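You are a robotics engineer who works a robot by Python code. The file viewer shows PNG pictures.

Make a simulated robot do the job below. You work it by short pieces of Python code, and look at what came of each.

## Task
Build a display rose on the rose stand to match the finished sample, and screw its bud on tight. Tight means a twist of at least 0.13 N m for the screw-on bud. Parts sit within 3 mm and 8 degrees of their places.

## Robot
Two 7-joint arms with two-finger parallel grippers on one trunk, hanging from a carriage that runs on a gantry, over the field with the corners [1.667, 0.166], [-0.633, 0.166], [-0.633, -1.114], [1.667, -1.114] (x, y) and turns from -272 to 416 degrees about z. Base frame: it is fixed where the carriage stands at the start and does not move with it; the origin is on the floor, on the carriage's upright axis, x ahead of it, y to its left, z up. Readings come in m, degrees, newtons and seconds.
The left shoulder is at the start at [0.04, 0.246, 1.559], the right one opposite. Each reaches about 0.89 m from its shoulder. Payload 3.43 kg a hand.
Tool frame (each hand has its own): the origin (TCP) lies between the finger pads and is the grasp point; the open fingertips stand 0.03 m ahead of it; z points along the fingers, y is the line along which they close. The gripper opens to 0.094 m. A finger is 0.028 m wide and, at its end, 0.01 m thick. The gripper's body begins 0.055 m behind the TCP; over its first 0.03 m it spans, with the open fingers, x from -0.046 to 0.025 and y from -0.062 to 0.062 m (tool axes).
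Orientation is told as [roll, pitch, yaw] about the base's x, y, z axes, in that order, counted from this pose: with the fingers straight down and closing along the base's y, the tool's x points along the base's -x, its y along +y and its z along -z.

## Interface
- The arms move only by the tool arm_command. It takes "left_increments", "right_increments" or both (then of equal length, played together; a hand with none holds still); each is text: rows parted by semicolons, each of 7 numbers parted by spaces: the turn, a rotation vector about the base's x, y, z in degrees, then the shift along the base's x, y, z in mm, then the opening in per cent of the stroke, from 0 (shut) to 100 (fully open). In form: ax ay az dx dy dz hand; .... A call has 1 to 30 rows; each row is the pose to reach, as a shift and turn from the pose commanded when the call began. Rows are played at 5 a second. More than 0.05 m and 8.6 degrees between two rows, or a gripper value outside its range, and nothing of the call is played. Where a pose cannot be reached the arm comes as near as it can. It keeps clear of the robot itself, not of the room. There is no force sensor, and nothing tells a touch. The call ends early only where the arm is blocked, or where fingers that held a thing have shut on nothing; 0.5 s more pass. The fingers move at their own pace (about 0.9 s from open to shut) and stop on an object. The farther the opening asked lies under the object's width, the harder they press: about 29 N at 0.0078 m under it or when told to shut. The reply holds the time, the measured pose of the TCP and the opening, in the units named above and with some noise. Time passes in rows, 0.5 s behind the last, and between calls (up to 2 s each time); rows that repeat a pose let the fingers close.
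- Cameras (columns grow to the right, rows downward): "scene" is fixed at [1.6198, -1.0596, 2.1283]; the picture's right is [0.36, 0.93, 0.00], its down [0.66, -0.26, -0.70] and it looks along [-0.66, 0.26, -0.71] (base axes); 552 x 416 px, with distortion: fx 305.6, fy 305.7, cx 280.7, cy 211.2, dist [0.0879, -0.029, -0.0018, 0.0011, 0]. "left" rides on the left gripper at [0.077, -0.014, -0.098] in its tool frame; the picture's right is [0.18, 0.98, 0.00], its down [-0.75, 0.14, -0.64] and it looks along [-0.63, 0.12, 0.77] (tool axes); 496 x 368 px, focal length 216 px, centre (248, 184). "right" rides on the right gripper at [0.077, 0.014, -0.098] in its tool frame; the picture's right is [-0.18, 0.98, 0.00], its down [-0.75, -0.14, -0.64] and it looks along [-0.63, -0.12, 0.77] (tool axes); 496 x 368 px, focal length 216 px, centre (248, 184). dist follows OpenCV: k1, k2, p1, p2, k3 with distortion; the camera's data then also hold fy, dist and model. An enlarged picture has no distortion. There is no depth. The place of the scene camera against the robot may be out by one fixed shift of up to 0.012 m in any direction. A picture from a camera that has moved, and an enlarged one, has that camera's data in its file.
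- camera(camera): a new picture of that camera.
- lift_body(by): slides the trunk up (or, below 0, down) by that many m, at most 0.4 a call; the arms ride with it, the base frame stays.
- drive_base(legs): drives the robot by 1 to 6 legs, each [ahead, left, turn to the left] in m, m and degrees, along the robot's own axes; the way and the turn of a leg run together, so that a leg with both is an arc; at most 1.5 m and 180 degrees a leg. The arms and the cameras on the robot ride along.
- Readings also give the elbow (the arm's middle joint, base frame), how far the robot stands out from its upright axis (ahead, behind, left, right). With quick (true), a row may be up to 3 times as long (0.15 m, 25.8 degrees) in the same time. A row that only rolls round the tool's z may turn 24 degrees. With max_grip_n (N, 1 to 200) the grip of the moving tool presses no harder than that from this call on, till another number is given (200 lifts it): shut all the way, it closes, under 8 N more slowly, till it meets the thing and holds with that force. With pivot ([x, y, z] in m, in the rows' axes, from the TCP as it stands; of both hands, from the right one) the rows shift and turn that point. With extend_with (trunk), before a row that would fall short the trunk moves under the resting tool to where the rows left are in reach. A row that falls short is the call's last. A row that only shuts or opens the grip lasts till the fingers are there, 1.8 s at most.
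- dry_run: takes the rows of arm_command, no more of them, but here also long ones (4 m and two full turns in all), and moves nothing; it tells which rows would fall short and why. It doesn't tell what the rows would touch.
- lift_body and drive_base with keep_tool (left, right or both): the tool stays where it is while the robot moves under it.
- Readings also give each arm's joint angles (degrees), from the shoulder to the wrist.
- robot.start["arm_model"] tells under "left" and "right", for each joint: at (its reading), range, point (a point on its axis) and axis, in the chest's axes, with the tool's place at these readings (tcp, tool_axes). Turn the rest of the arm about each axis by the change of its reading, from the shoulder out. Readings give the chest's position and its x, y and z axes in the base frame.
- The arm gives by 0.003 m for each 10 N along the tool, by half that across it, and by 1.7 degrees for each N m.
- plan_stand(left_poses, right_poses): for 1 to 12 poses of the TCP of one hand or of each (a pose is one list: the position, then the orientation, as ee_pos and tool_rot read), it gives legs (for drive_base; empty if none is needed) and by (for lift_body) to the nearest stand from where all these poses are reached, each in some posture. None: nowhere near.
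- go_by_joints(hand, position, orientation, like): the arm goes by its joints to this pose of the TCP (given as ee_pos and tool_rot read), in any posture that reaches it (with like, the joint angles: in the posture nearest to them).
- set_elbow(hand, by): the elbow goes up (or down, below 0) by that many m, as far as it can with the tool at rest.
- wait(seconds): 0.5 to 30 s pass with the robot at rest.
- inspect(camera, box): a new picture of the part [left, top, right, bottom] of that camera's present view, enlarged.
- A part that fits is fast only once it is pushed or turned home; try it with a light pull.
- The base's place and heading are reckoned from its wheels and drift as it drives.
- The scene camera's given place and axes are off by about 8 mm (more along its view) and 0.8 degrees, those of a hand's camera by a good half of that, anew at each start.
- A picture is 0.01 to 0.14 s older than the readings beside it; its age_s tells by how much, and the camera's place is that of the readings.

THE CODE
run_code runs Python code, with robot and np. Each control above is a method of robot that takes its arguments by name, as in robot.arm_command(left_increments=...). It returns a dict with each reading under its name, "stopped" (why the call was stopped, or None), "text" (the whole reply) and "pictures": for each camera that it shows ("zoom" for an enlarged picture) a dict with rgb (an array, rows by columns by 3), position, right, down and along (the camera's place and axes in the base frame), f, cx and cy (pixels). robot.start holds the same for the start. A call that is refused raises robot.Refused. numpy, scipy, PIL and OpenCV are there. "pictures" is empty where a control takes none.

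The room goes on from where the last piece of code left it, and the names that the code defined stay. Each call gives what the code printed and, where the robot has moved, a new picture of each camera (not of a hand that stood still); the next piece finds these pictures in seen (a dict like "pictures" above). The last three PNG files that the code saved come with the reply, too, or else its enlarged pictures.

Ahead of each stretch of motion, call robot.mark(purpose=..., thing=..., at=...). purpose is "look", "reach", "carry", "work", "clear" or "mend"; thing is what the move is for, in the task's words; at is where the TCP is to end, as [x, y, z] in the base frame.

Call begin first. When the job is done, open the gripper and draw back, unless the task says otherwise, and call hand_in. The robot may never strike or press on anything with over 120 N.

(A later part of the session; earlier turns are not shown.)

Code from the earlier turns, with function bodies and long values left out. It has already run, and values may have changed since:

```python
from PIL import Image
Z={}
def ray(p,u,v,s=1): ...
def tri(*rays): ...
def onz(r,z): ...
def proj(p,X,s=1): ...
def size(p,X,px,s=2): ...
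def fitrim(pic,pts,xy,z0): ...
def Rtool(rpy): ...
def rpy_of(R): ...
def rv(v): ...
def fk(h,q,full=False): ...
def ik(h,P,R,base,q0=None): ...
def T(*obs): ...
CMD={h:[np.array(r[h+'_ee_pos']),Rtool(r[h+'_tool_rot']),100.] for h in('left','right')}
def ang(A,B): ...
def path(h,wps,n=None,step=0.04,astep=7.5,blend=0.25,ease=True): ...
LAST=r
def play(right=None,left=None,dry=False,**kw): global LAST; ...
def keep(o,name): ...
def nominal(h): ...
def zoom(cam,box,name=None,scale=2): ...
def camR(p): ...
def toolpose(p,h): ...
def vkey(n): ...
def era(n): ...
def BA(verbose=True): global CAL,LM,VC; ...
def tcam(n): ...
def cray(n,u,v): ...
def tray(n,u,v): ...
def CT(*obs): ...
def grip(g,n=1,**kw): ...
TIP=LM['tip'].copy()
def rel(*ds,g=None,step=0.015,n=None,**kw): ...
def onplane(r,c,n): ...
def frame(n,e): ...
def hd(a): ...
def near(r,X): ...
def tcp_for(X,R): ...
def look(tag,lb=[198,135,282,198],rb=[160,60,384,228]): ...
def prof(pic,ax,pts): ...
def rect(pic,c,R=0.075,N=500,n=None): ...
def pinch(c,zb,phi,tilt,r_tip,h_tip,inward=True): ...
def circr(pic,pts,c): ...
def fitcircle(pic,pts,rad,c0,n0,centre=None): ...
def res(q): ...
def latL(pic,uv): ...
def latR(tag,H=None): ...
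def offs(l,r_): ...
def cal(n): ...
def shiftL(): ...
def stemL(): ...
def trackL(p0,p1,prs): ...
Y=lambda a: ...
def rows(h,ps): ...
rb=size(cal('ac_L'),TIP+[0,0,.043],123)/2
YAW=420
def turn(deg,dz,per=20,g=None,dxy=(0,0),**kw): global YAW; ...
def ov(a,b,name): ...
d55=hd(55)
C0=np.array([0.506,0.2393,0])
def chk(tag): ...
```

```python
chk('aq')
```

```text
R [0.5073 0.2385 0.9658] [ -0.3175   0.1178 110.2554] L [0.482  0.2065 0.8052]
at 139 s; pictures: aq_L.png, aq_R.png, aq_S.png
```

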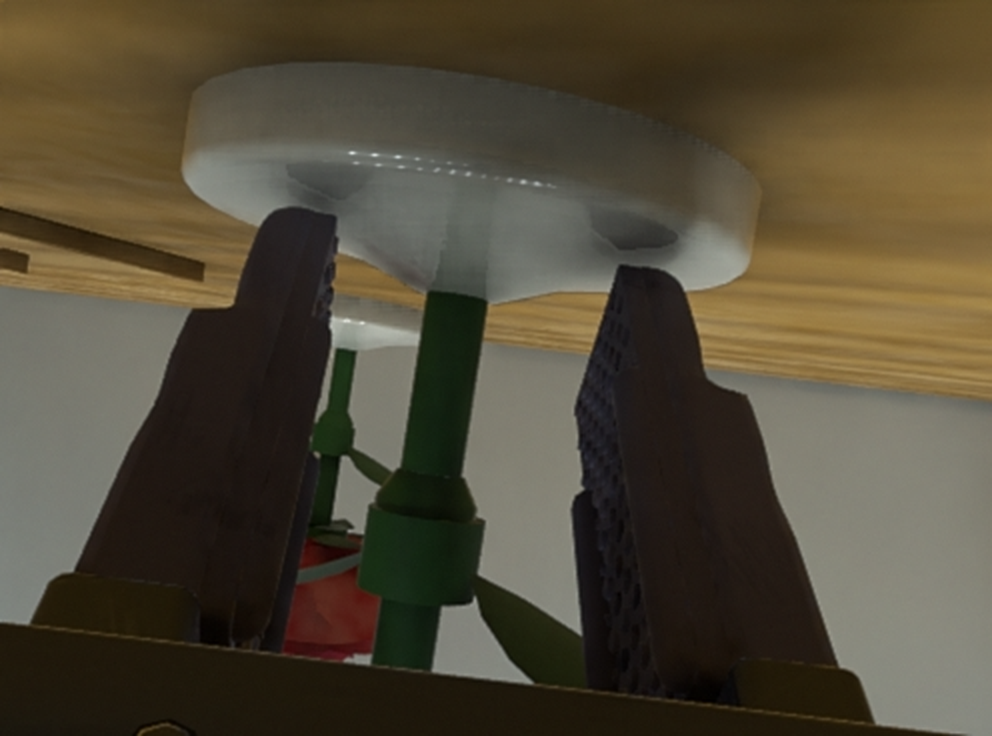

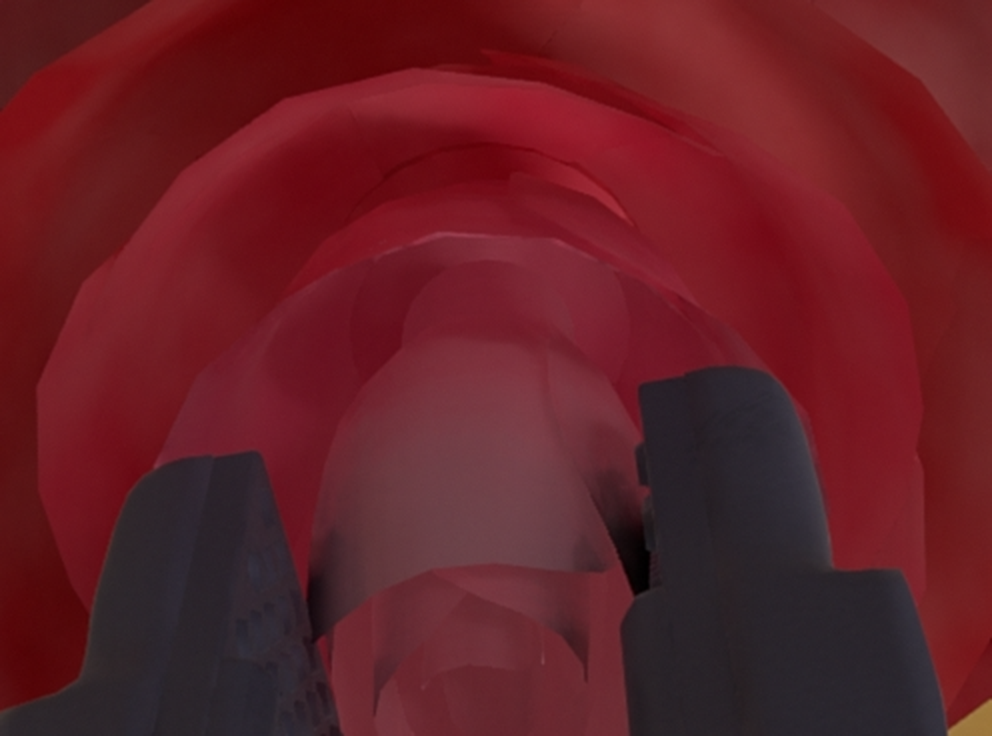

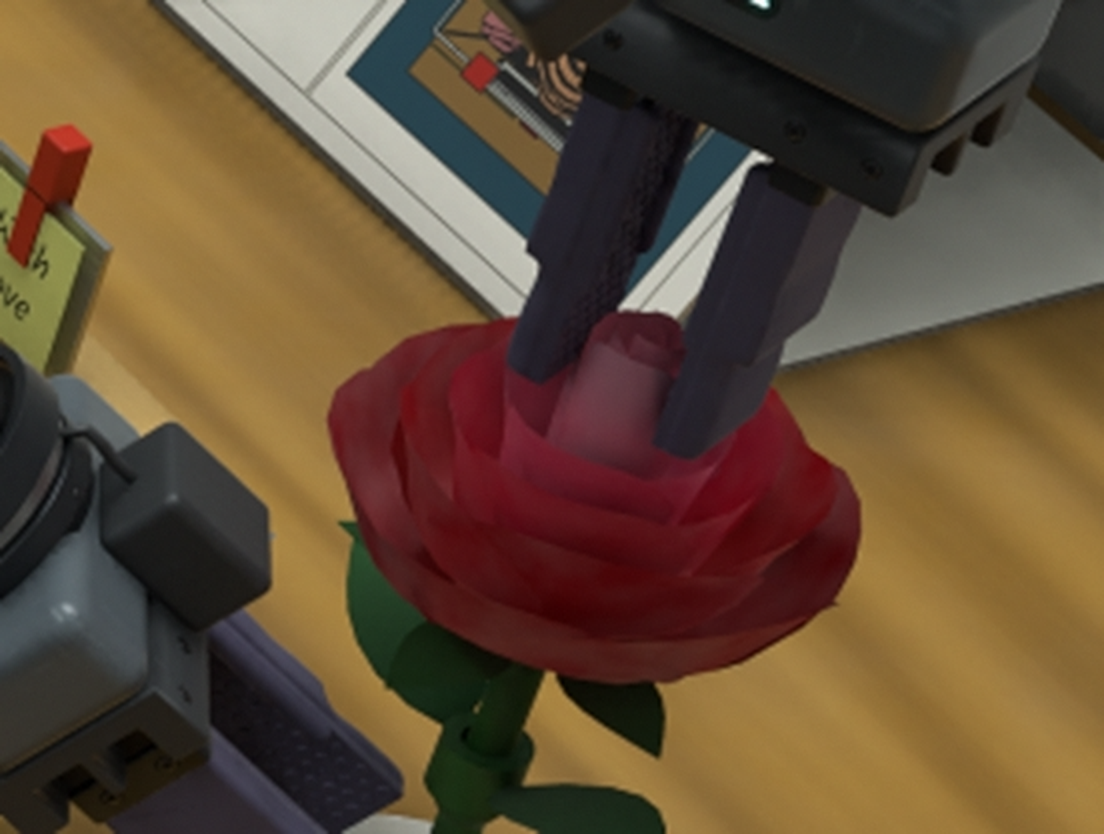

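```python
c3c=onz(cray('V_R',510,266),.8884);r3=circr('V_R',[(510,77),(330,265),(689,255)],c3c);print(r3,(c3c-onz(cray('V_R',510,342),TIP[2]))*1000)
for n,deg,e3,ef in [('ad_R','hover',(510,89),(493,250)),('ae_R','free',(497,102),(493,250)),('af_R',0,(490,113),(486,251)),('ag_R',120,(487,127),(486,254)),('ah_R',310,(490,124),(486,254)),('aj0',310,(485,122),(483,252)),('aj_R',500,(487,131),(486,253)),('am_R',630,(490,131),(486,255)),('an1',630,(487,142),(486,263)),('an_R',730,(487,148),(487,263)),('ao_R',810,(487,151),(487,262)),('ap_R',855,(487,148),(487,263)),('aq_R',940,(490,144),(488,260))]:
    E=onz(cray(n,*e3),.8884);o_,d_=cray(n,*ef);hd_=np.linalg.norm(E[:2]-o_[:2])+r3[0]-rb
    z=o_[2]+d_[2]*hd_/np.linalg.norm(d_[:2]);print(n,deg,round((z-.8932)*1000,2))
zoom('right',[220,105,276,147],'aq_R2',None)
im=Z['aq_R2']['rgb'].astype(float);g=im[...,1]*2+im[...,2];g=(g-np.percentile(g,1))/(np.percentile(g,80)-np.percentile(g,1));Image.fromarray((np.clip(g,0,1)*255).astype('u1')).resize((992,736),Image.LANCZOS).save('enh.png')
```

```text
[0.0161 0.016  0.0159] [ -0.0456   0.1374 -17.799 ]
ad_R hover 13.69
ae_R free 9.36
af_R 0 7.12
ag_R 120 4.69
ah_R 310 5.12
aj0 310 4.81
aj_R 500 3.0
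am_R 630 3.34
an1 630 2.84
an_R 730 1.51
ao_R 810 0.57
ap_R 855 1.32
aq_R 940 1.33
at 139 s; pictures: aq_R2.png, enh.png
```

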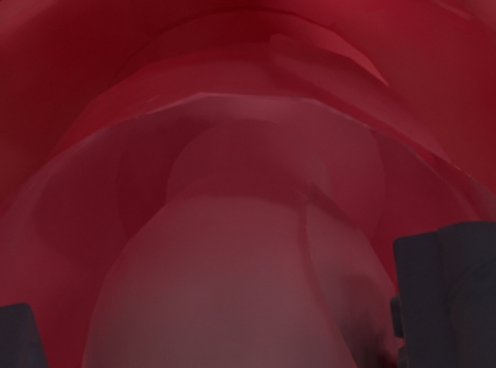

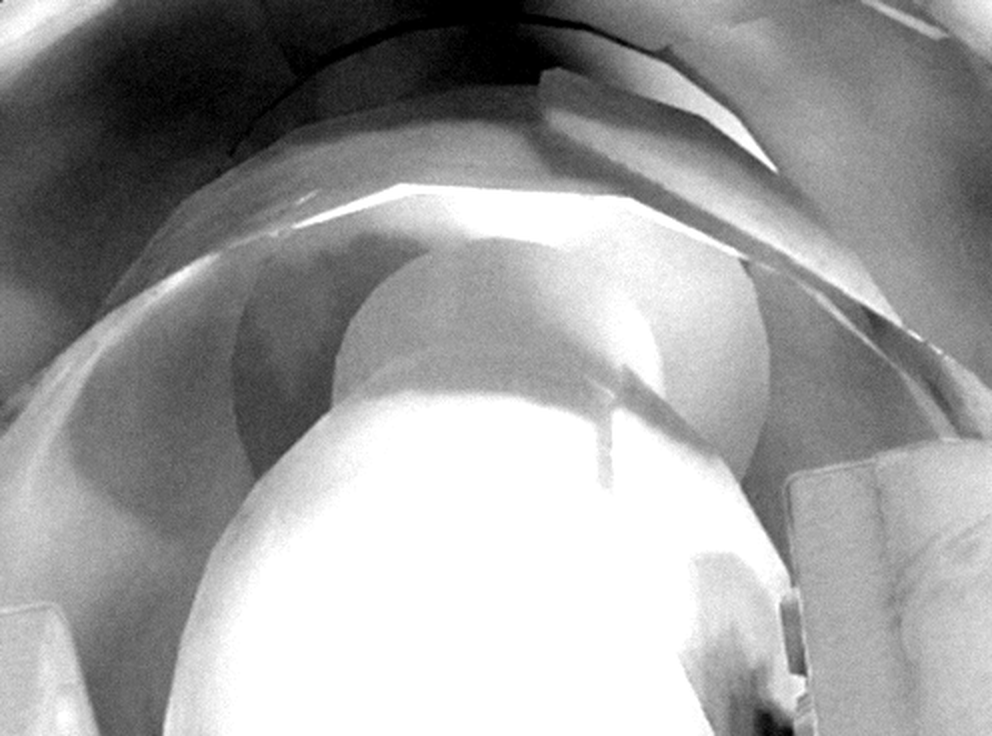

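```python
P,R,_=CMD['right']
o=grip(42)
o=turn(300,1.2,per=23,dxy=(0.3,0))
o=grip(0)
zoom('right',[195,90,303,171],'ar1',2)
o=turn(-120,-0.6,per=15)
```

```text
right pos [0.506, 0.2397, 0.9679] rot [0.1, -0.3, 110.1] w 0.0398 err mm [ 0.4 -0.2  0.3] deg 0.33 q [68.4, -3.2, -103.7, 84.3, -75.3, -20.4, 157.0]
t 140.1 stopped None chest [0.5808, -0.101, 1.4387]
right pos [0.5055, 0.2385, 0.9686] rot [0.2, -0.1, 50.2] w 0.0398 err mm [-0.4 -1.4 -0.2] deg 0.3 q [83.5, -9.5, -122.0, 88.6, -58.9, -5.9, -132.4]
t 143.6 stopped None chest [0.5808, -0.101, 1.4384]
YAW 410 cmd [0.5059 0.2399 0.9688]
right pos [0.5054, 0.239, 0.9685] rot [0.3, -0.1, 50.2] w 0.026 err mm [-0.5 -0.9 -0.3] deg 0.37 q [83.5, -9.5, -122.1, 88.6, -58.8, -6.0, -132.4]
t 144.9 stopped None chest [0.5808, -0.1008, 1.4384]
right pos [0.5062, 0.241, 0.9683] rot [0.1, 0.4, -69.5] w 0.0259 err mm [0.3 1.1 0.1] deg 0.65 q [72.5, -4.5, -108.6, 85.2, -71.6, -16.3, -20.9]
t 147.1 stopped None chest [0.581, -0.1008, 1.4387]
YAW 290 cmd [0.5059 0.2399 0.9682]
at 147 s; pictures: scene, right, ar1.png
```

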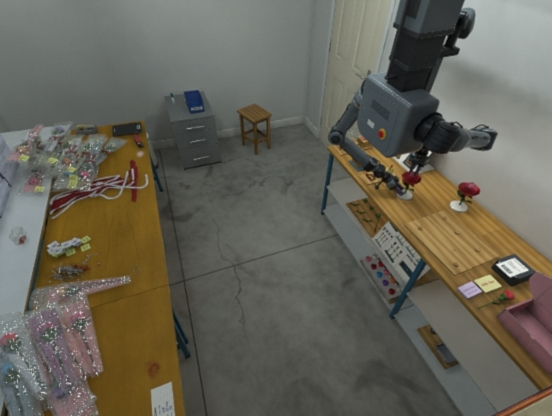

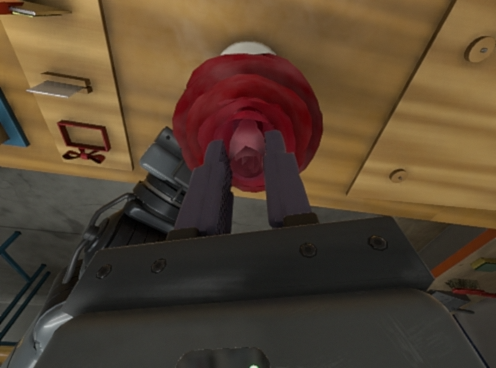

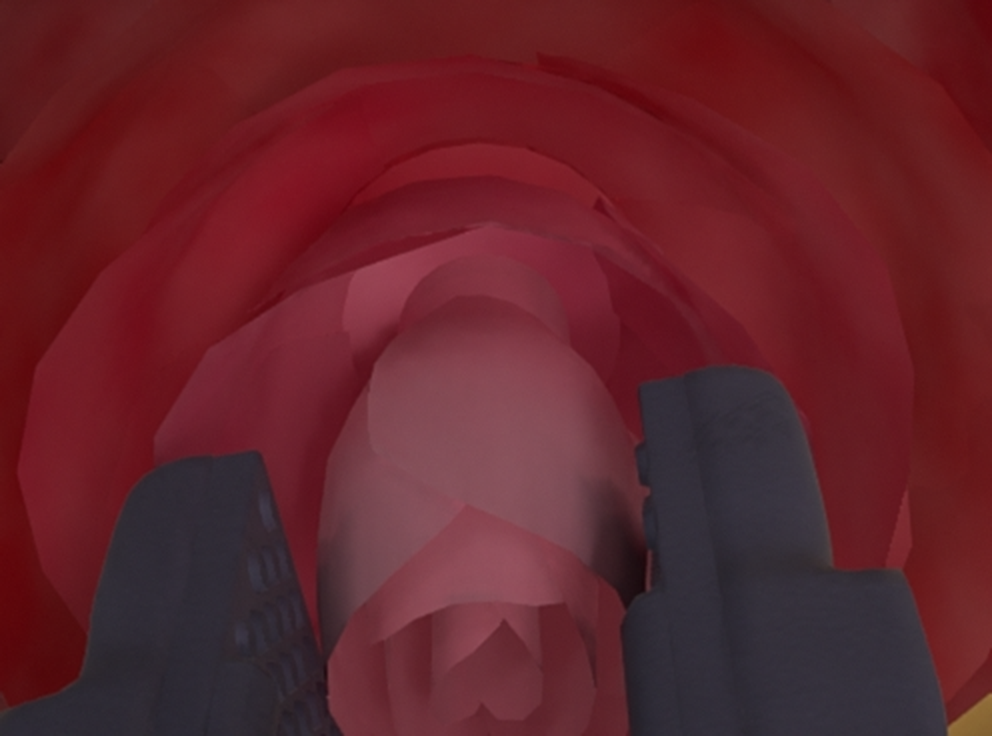

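```python
chk('ar')
```

```text
R [0.5054 0.2409 0.9672] [  0.1721   0.2423 -69.5118] L [0.4818 0.2054 0.8051]
at 147 s; pictures: ar_L.png, ar_R.png, ar_S.png
```

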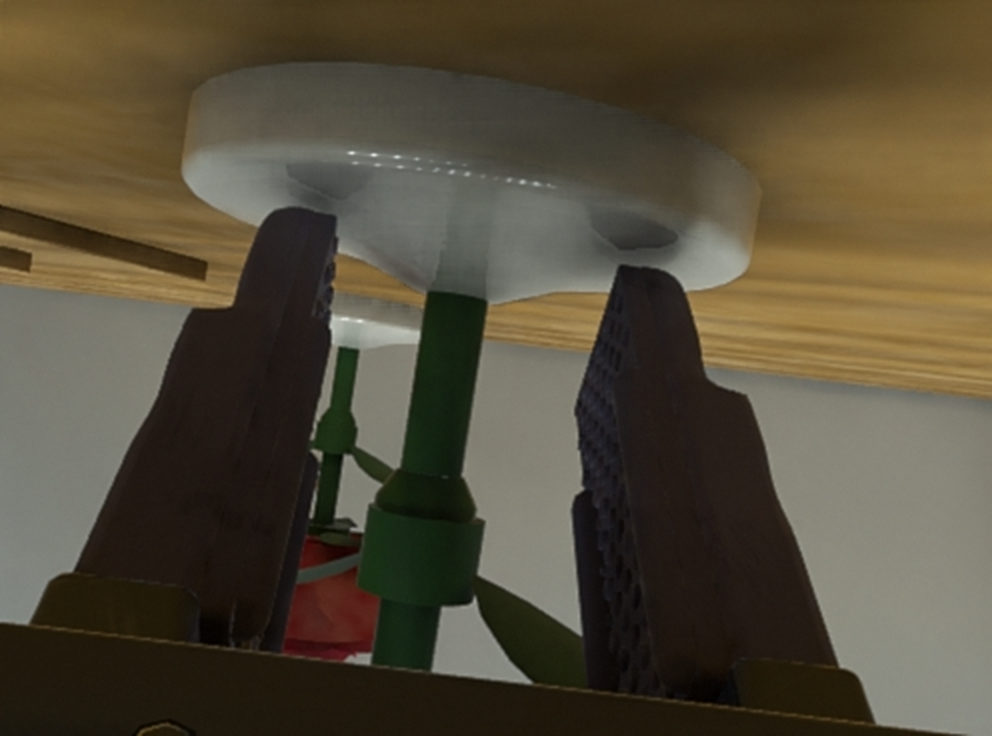

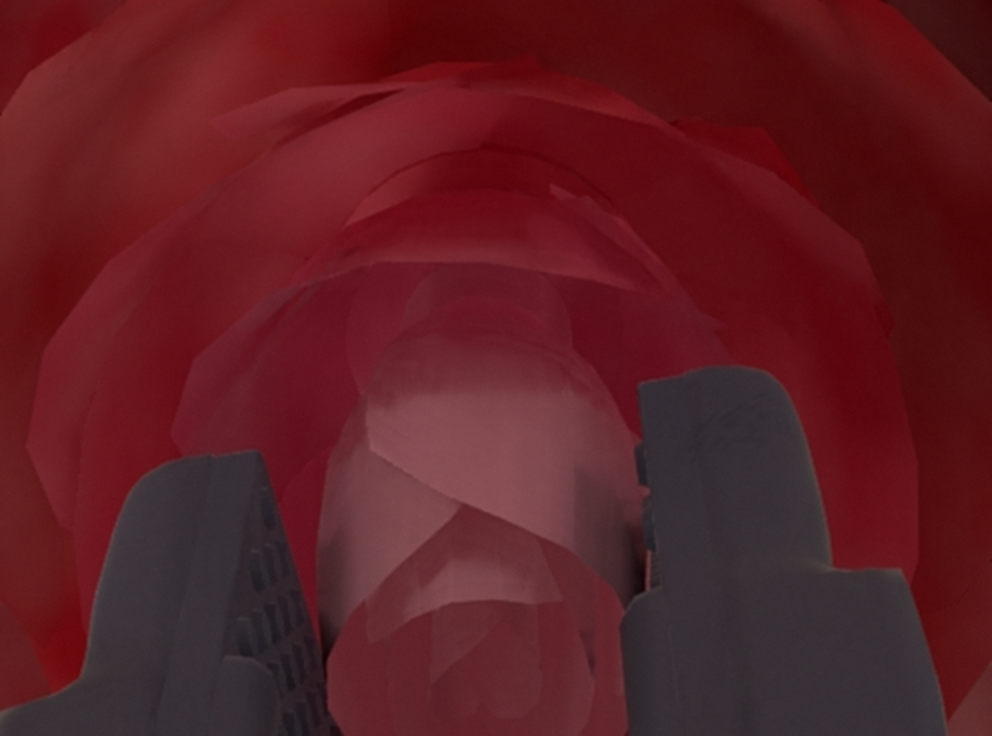

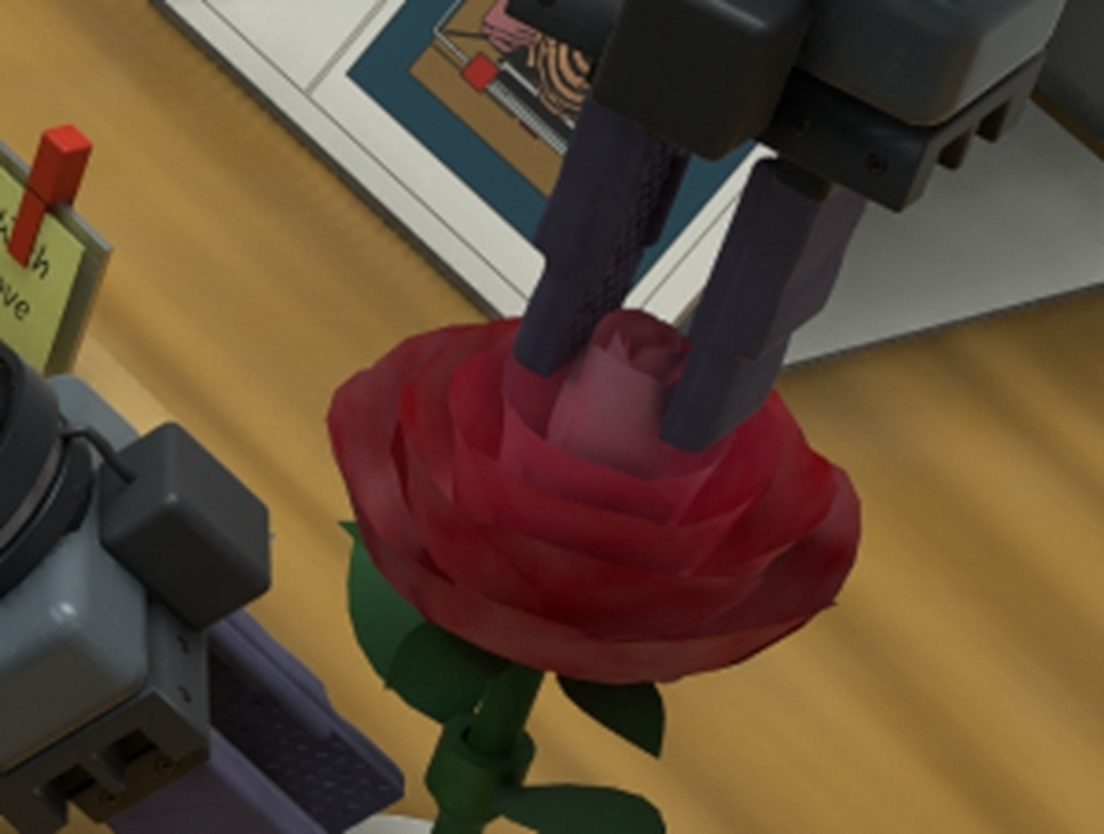

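```python
o=turn(-25,-0.1,per=7)
```

```text
right pos [0.5072, 0.2408, 0.9671] rot [0.1, 0.2, -94.9] w 0.0257 err mm [ 1.3  0.9 -1. ] deg 0.24 q [71.5, -4.2, -107.6, 84.9, -72.4, -17.1, 3.8]
t 148.6 stopped None chest [0.5813, -0.1023, 1.4395]
YAW 265 cmd [0.5059 0.2399 0.9681]
at 149 s; pictures: scene, right
```

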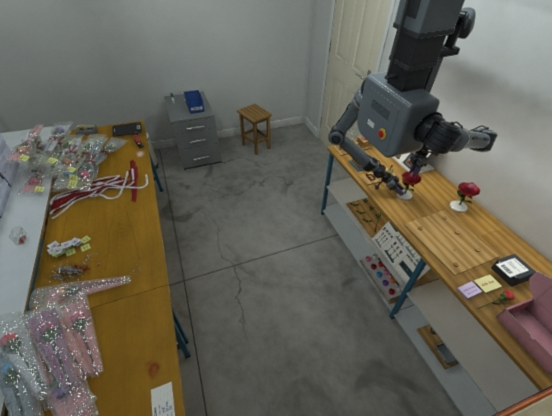

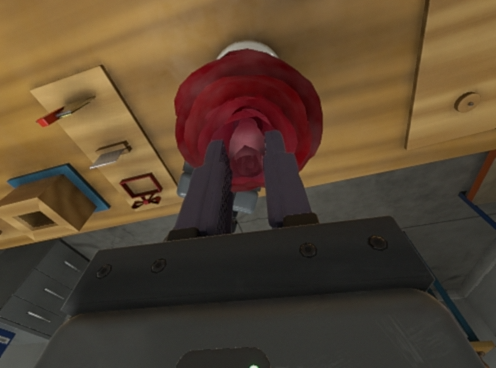

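```python
chk('as')
```

```text
R [0.5072 0.2415 0.968 ] [  0.1278   0.3094 -94.8378] L [0.4818 0.2054 0.805 ]
at 149 s; pictures: as_L.png, as_R.png, as_S.png
```

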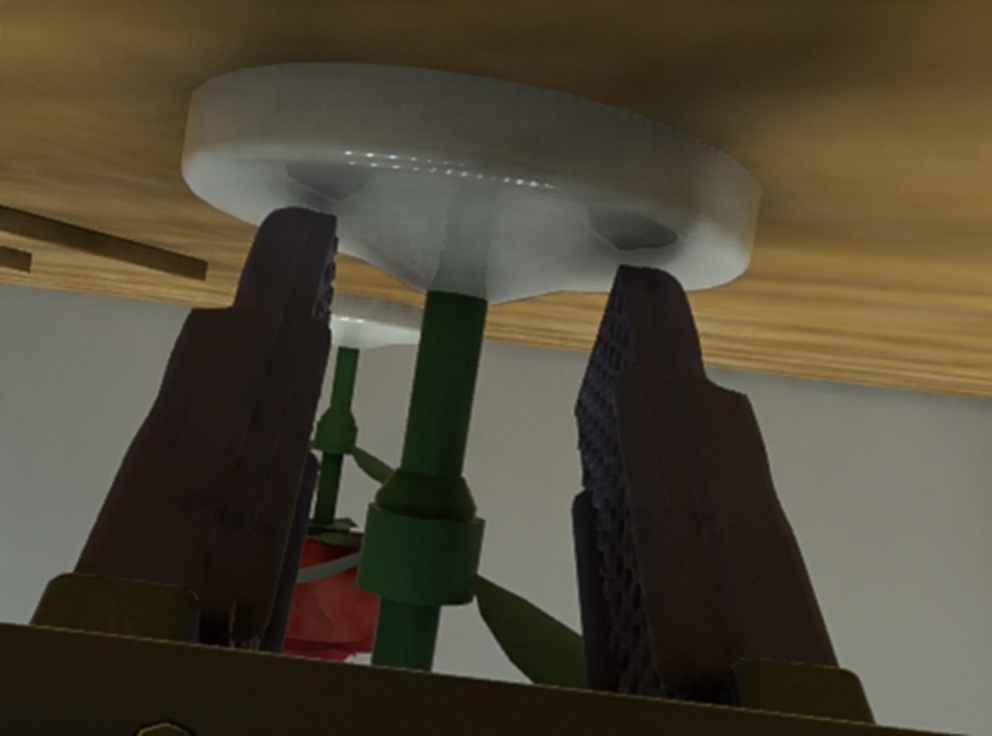

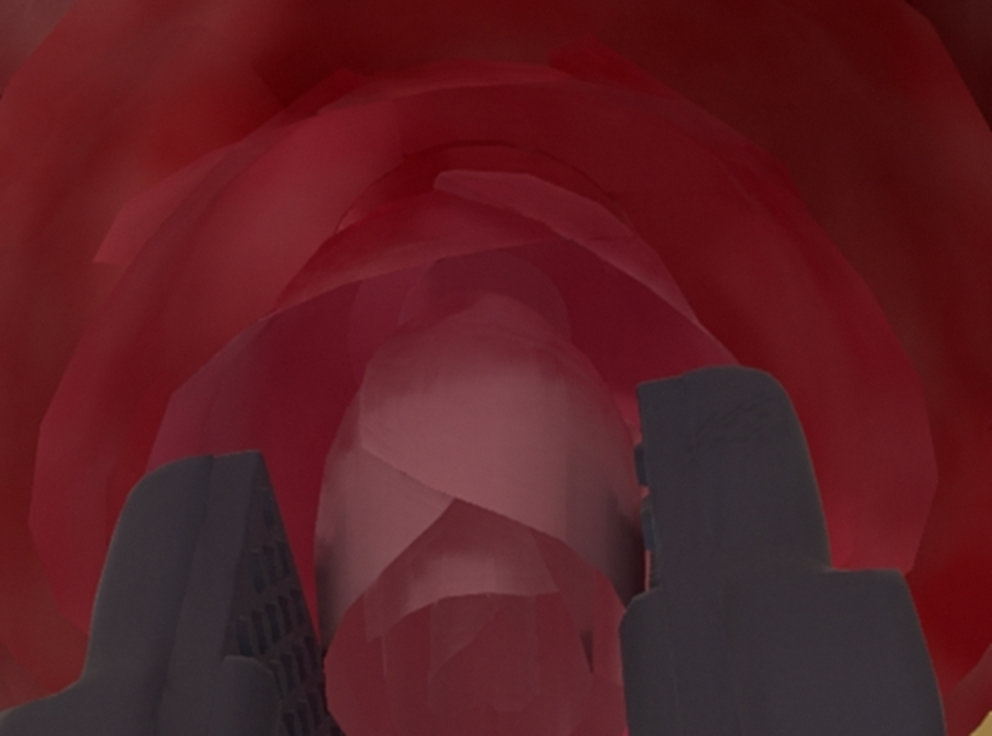

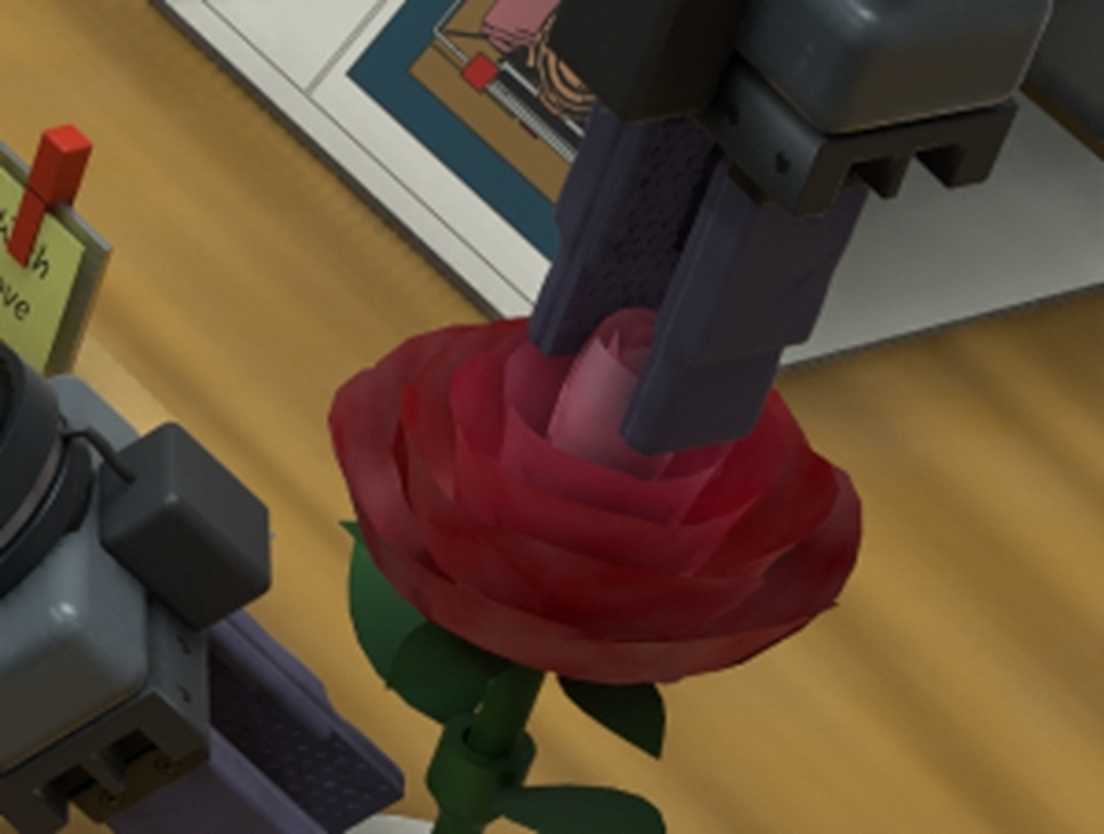

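```python
o=turn(-30,-0.1,per=7)
```

```text
right pos [0.5051, 0.2389, 0.9682] rot [0.2, 0.0, -124.2] w 0.0257 err mm [-0.8 -1.   0.2] deg 0.82 q [73.1, -4.8, -109.4, 85.3, -70.9, -15.2, 34.2]
t 150.2 stopped None chest [0.5806, -0.1018, 1.4397]
YAW 235 cmd [0.5059 0.2399 0.968 ]
at 150 s; pictures: scene, right
```

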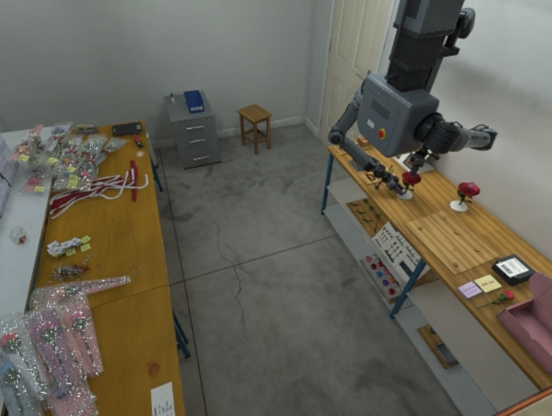

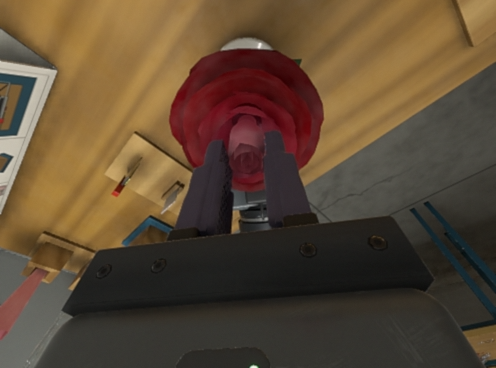

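```python
chk('at')
```

```text
R [0.5052 0.2387 0.9667] [   0.1919   -0.0336 -124.2468] L [0.4818 0.2054 0.805 ]
at 150 s; pictures: at_L.png, at_R.png, at_S.png
```

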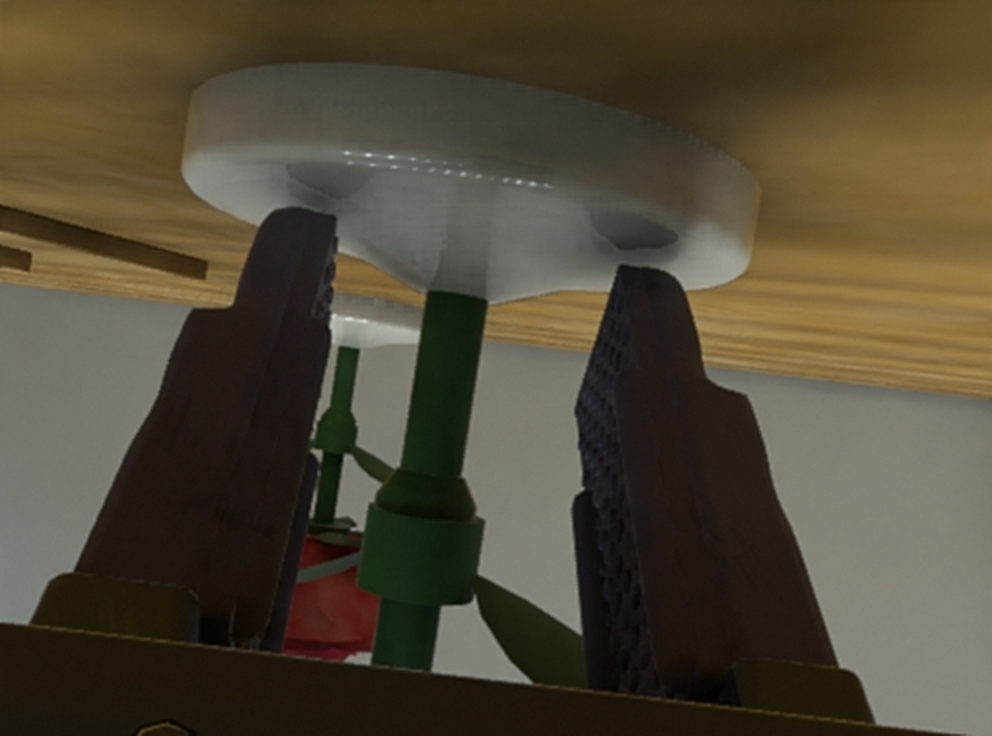

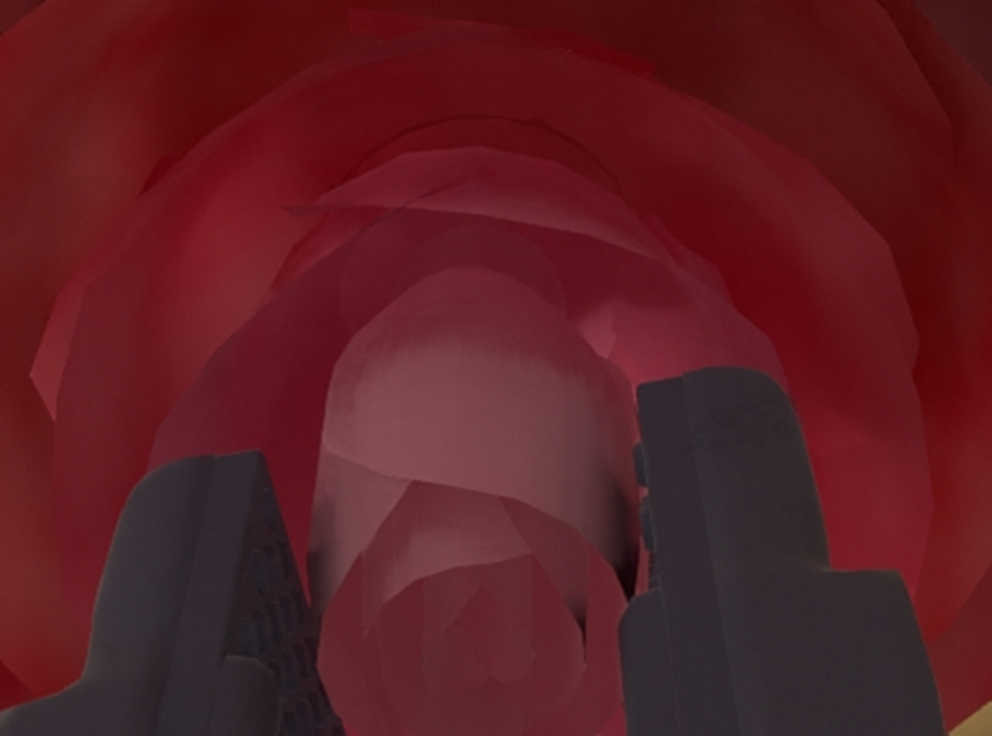

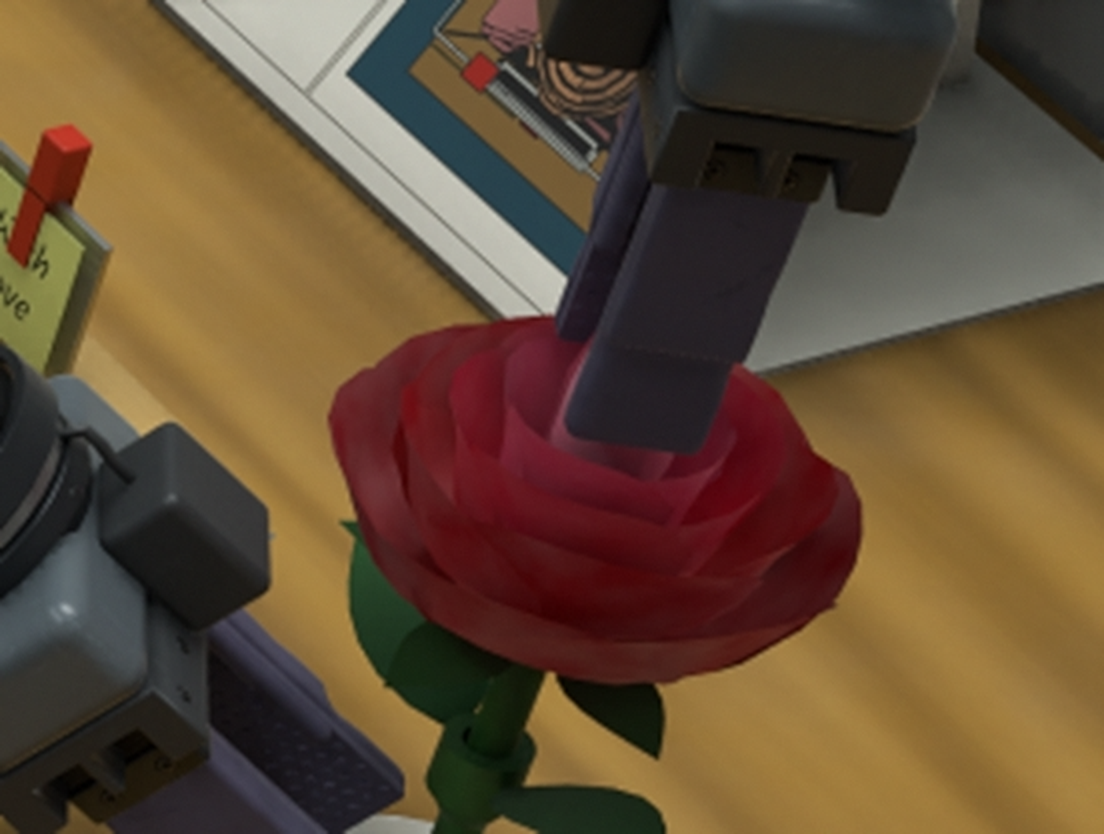

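```python
print(CMD, YAW, C0, d55, TIP)
chk('at0')
```

```text
{'left': [array([0.4831, 0.2065, 0.7987]), array([[-0.3531, -0.8192,  0.452 ],
       [-0.5043,  0.5736,  0.6455],
       [-0.788 , -0.    , -0.6157]]), 42.0], 'right': [array([0.5059, 0.2399, 0.968 ]), array([[ 0.5736,  0.8192,  0.    ],
       [ 0.8192, -0.5736,  0.    ],
       [ 0.    ,  0.    , -1.    ]]), 0]} 235 [0.506  0.2393 0.    ] [0.5736 0.8192 0.    ] [0.5062 0.2399 0.9062]
R [0.5052 0.2387 0.9667] [   0.1919   -0.0336 -124.2468] L [0.4818 0.2054 0.805 ]
at 150 s; pictures: at0_L.png, at0_R.png, at0_S.png
```

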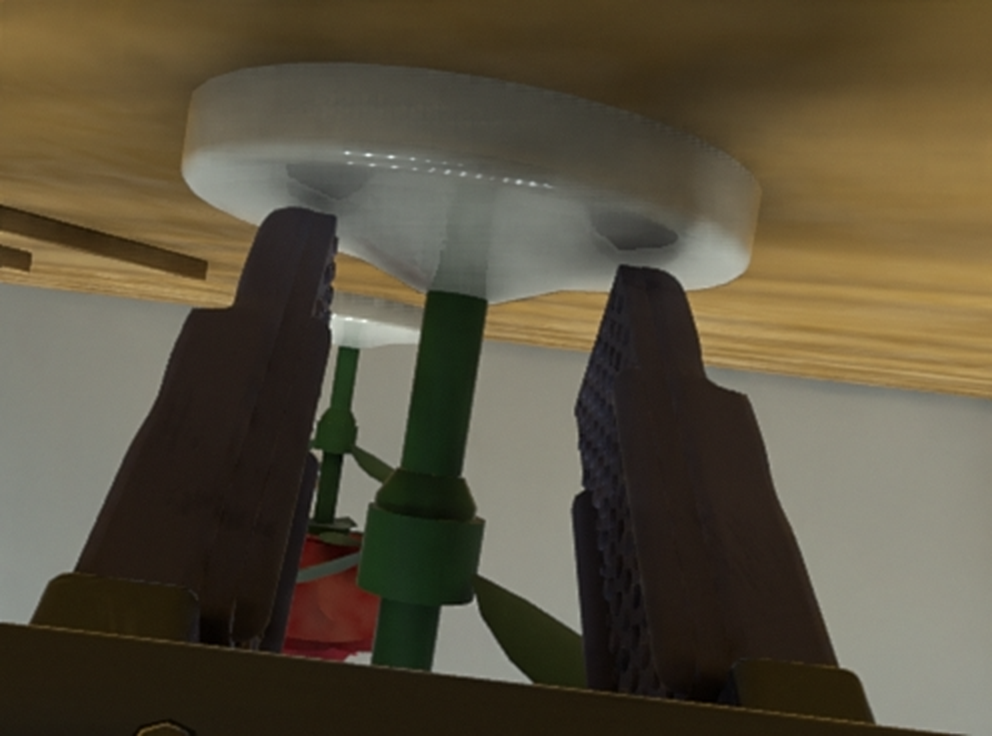

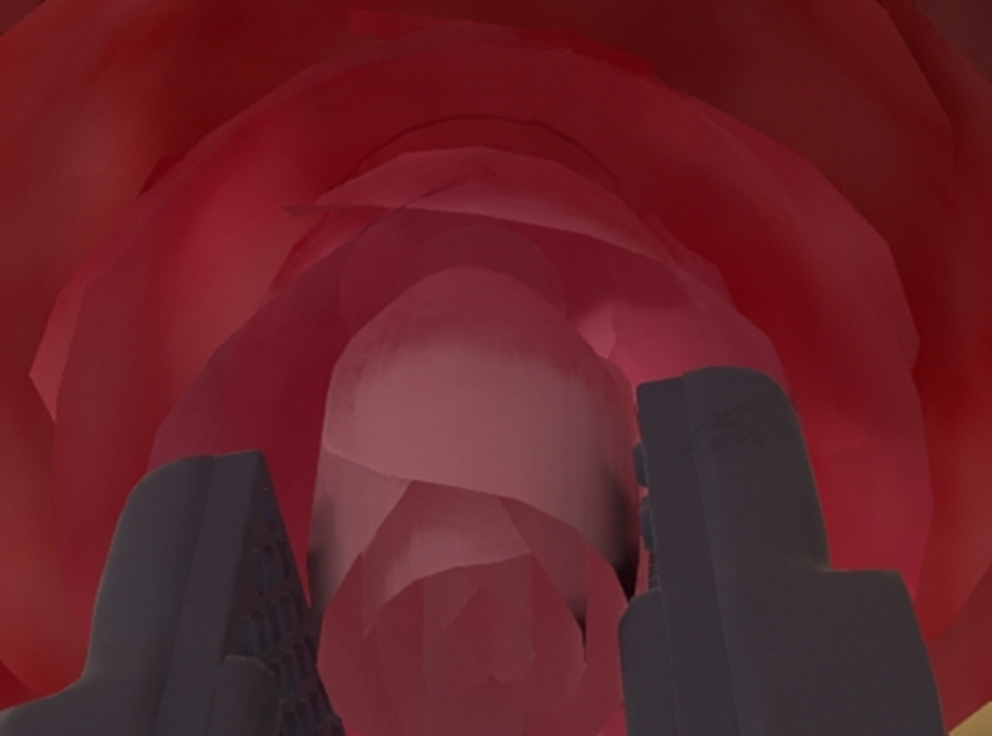

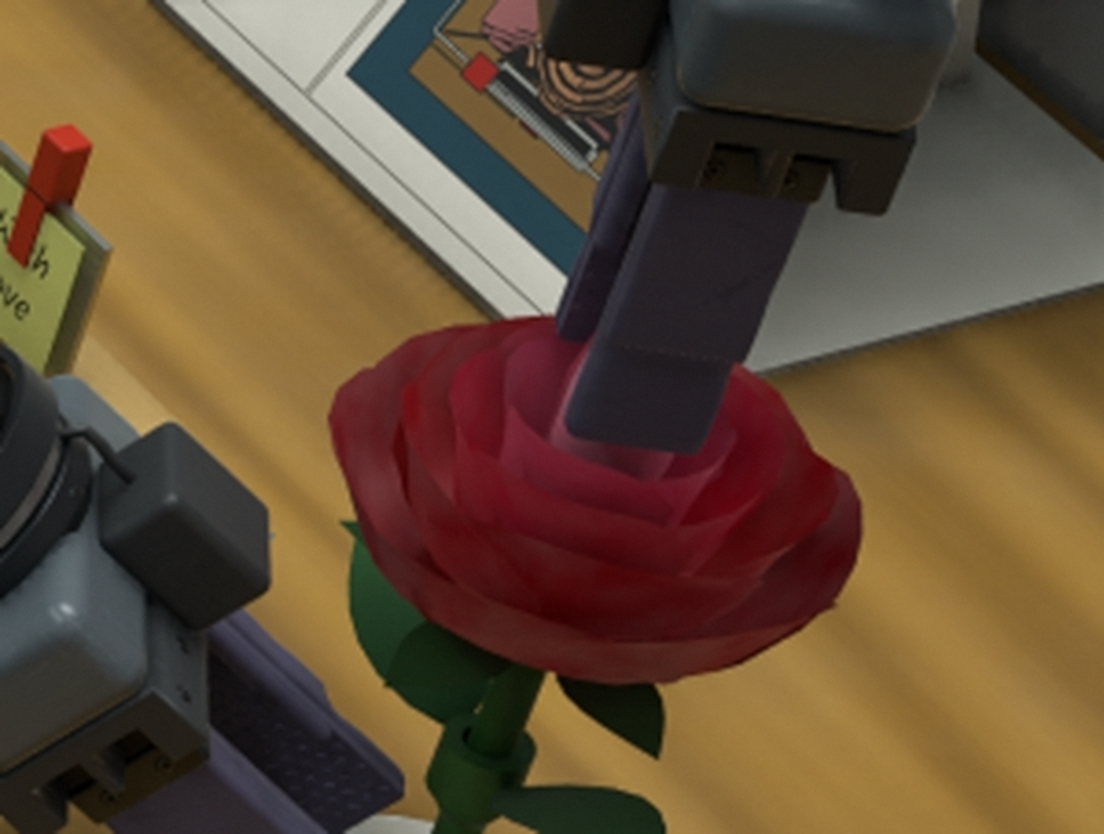

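```python
robot.mark(purpose='work',thing='screw-on bud',at=[float(v) for v in CMD['right'][0]])
o=turn(-20,0,per=7,max_grip_n=18)
chk('au')
```

```text
right pos [0.5052, 0.239, 0.9682] rot [0.1, -0.2, -144.6] w 0.0251 err mm [-0.7 -0.9  0.2] deg 0.46 q [72.6, -4.5, -108.7, 85.2, -71.2, -15.7, 54.1]
t 151.3 stopped None chest [0.5806, -0.1018, 1.4397]
YAW 215 cmd [0.5059 0.2399 0.968 ]
R [0.5063 0.2396 0.968 ] [   0.1187   -0.1645 -144.5539] L [0.4817 0.2055 0.805 ]
at 151 s; pictures: scene, right, au_L.png, au_R.png, au_S.png
```

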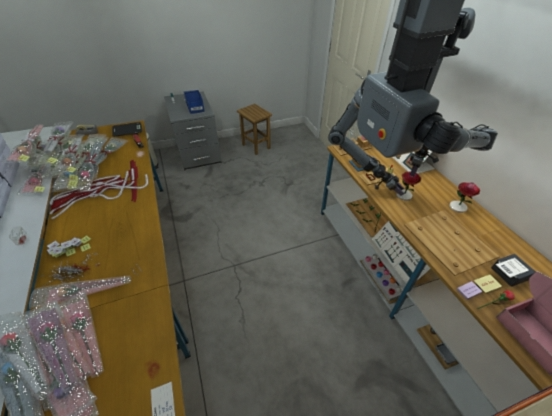

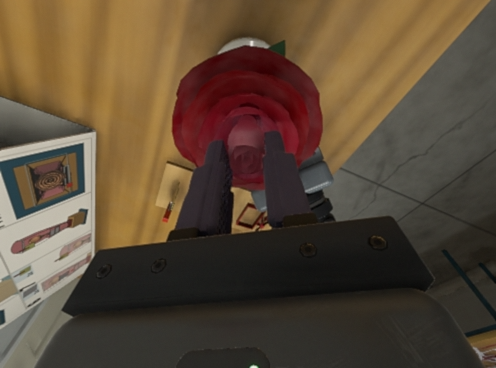

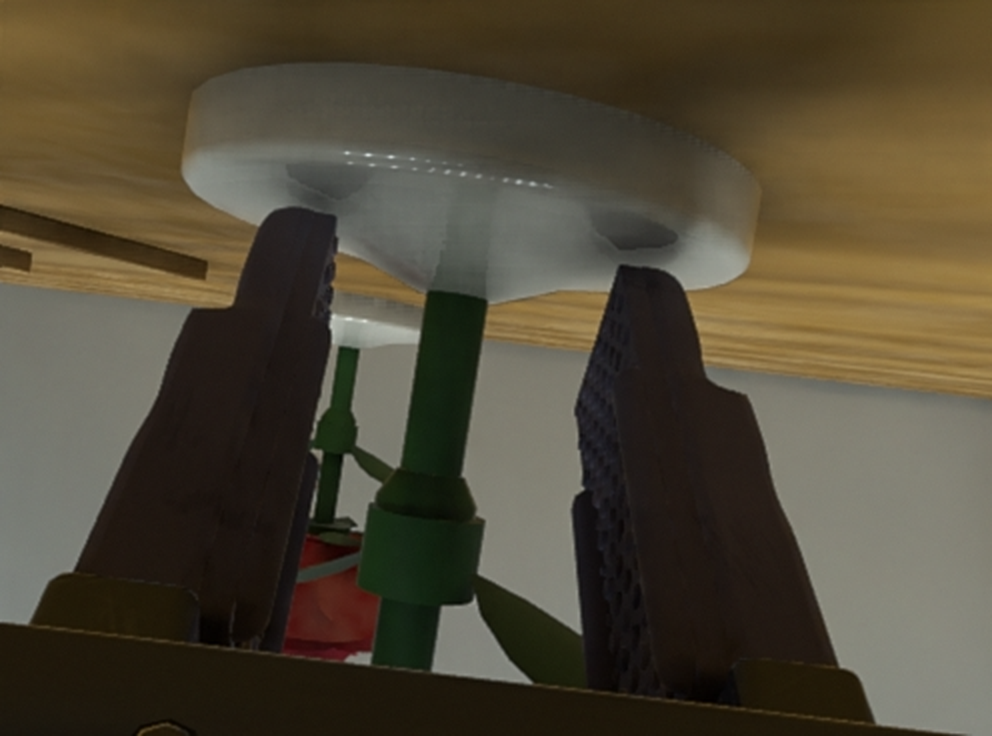

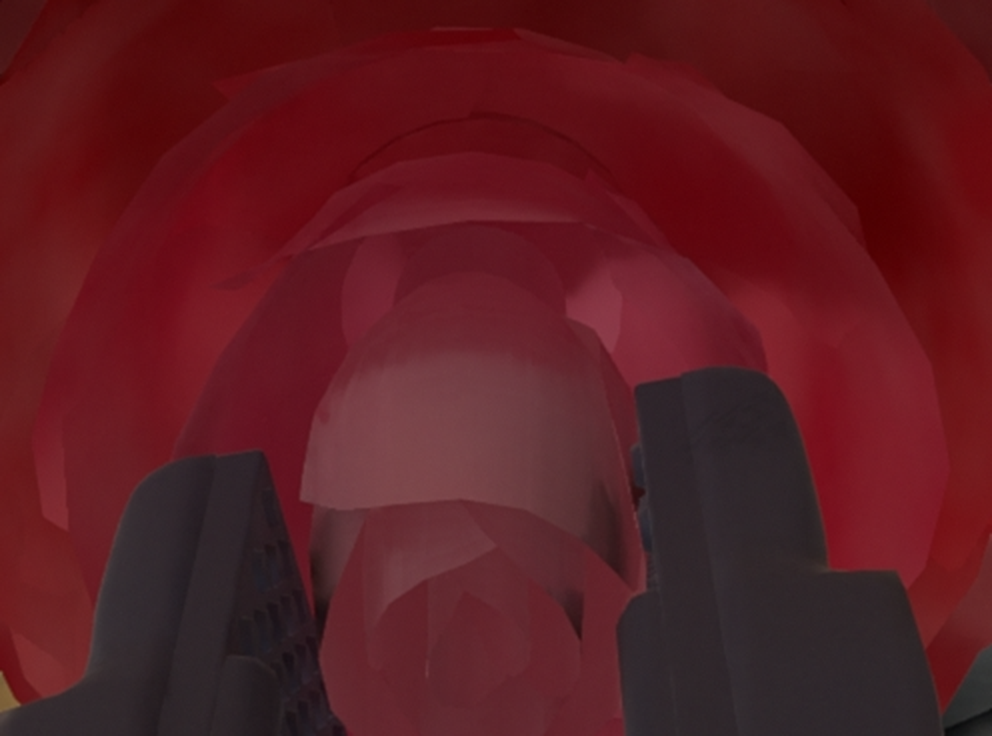

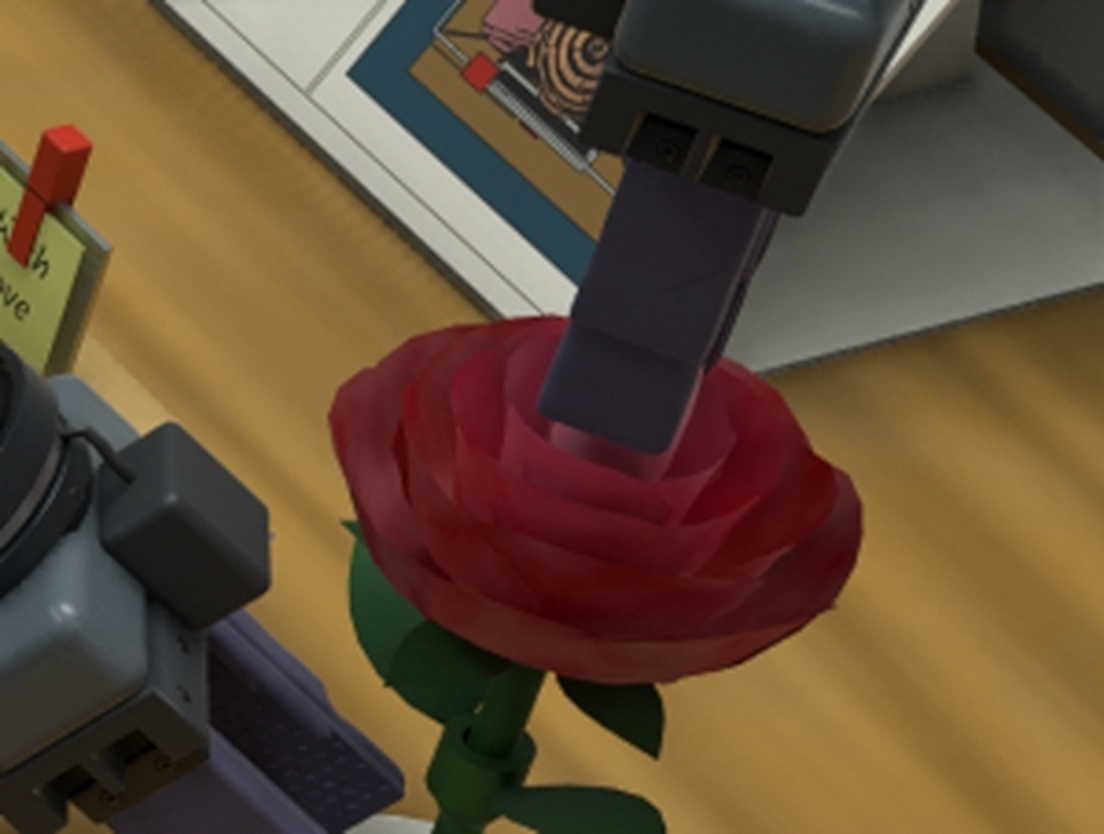

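```python
import cv2
print(type(Z['au_R']), list(Z['au_R'].keys()) if isinstance(Z['au_R'],dict) else None)
print([k for k in Z if k.endswith('_R')][-10:])
def gray(k): return cv2.cvtColor(np.asarray(Z[k]['rgb']),cv2.COLOR_RGB2GRAY).astype(np.float32)
def chroma(k):
    a=np.asarray(Z[k]['rgb']).astype(np.float32);return a[...,0]/(a.sum(2)+1)
def edge_x(k,y0,y1,x0,x1):
    c=chroma(k)[y0:y1,x0:x1];g=np.abs(np.diff(c,axis=1));g=np.clip(g-0.3*g.max(1,keepdims=True),0,None)
    return (x0+0.5+(g*np.arange(g.shape[1])).sum(1)/g.sum(1)).mean()
for k in [k for k in Z if k.endswith('_R')][-7:]:
    print(k,Z[k]['rgb'].shape,'Lf',round(edge_x(k,280,320,35,65),2),'Rf',round(edge_x(k,230,275,395,425),2),'yaw',rpy_of(toolpose(Z[k],'right')[1]))
ys=[]
for i in range(12):
    o=robot.camera(camera='right');ys.append(rpy_of(toolpose(o['pictures']['right'],'right')[1]))
print(np.mean(ys,0),np.std(ys,0));print(o['text'][:1500])
print(LAST['text'])
```

```text
<class 'dict'> ['position', 'right', 'down', 'along', 'f', 'cx', 'cy', 'age_s', 'rgb']
['am_R', 'an_R', 'ao_R', 'ap_R', 'aq_R', 'ar_R', 'as_R', 'at_R', 'at0_R', 'au_R']
ap_R (368, 496, 3) Lf 46.84 Rf 411.55 yaw [  -0.087     0.5406 -165.0385]
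aq_R (368, 496, 3) Lf 45.83 Rf 411.82 yaw [ -0.3175   0.1178 110.2554]
ar_R (368, 496, 3) Lf 46.23 Rf 411.11 yaw [  0.1721   0.2423 -69.5118]
as_R (368, 496, 3) Lf 47.16 Rf 410.46 yaw [  0.1278   0.3094 -94.8378]
at_R (368, 496, 3) Lf 47.65 Rf 409.71 yaw [   0.1919   -0.0336 -124.2468]
at0_R (368, 496, 3) Lf 47.63 Rf 409.69 yaw [   0.1919   -0.0336 -124.2468]
au_R (368, 496, 3) Lf 48.4 Rf 408.95 yaw [   0.1187   -0.1645 -144.5539]
[   0.1187   -0.1645 -144.5539] [0. 0. 0.]
taken
time: 151.3
left_ee_pos: [0.4821, 0.2075, 0.8052]
left_tool_rot: [-0.3, -52.6, 55.1]
left_width: 0.0408
left_joint angles: [-21.9, 22.0, -33.3, 89.4, 0.2, -6.7, 6.7]
left_elbow: [0.2235, -0.1552, 1.1332]
right_ee_pos: [0.5052, 0.239, 0.9682]
right_tool_rot: [0.1, -0.2, -144.6]
right_width: 0.0251
right_joint angles: [72.6, -4.5, -108.7, 85.2, -71.2, -15.7, 54.1]
right_elbow: [0.7724, 0.2526, 1.3277]
right joints allow a turn about the tool's z of: [120.0, -250.0]
trunk travel left (down, up): [-0.592, 0.189]
robot x, y, heading: [0.58, -0.098, 89.5]
stands out: [0.426, 0.137, 0.438, 0.308]
chest position: [0.5806, -0.1018, 1.4397]
chest axes: [[0.0068, 1.0, 0.0001], [-1.0, 0.0068, 0.0003], [0.0003, -0.0001, 1.0]]
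at 151 s; pictures: none, as the robot has not moved
```

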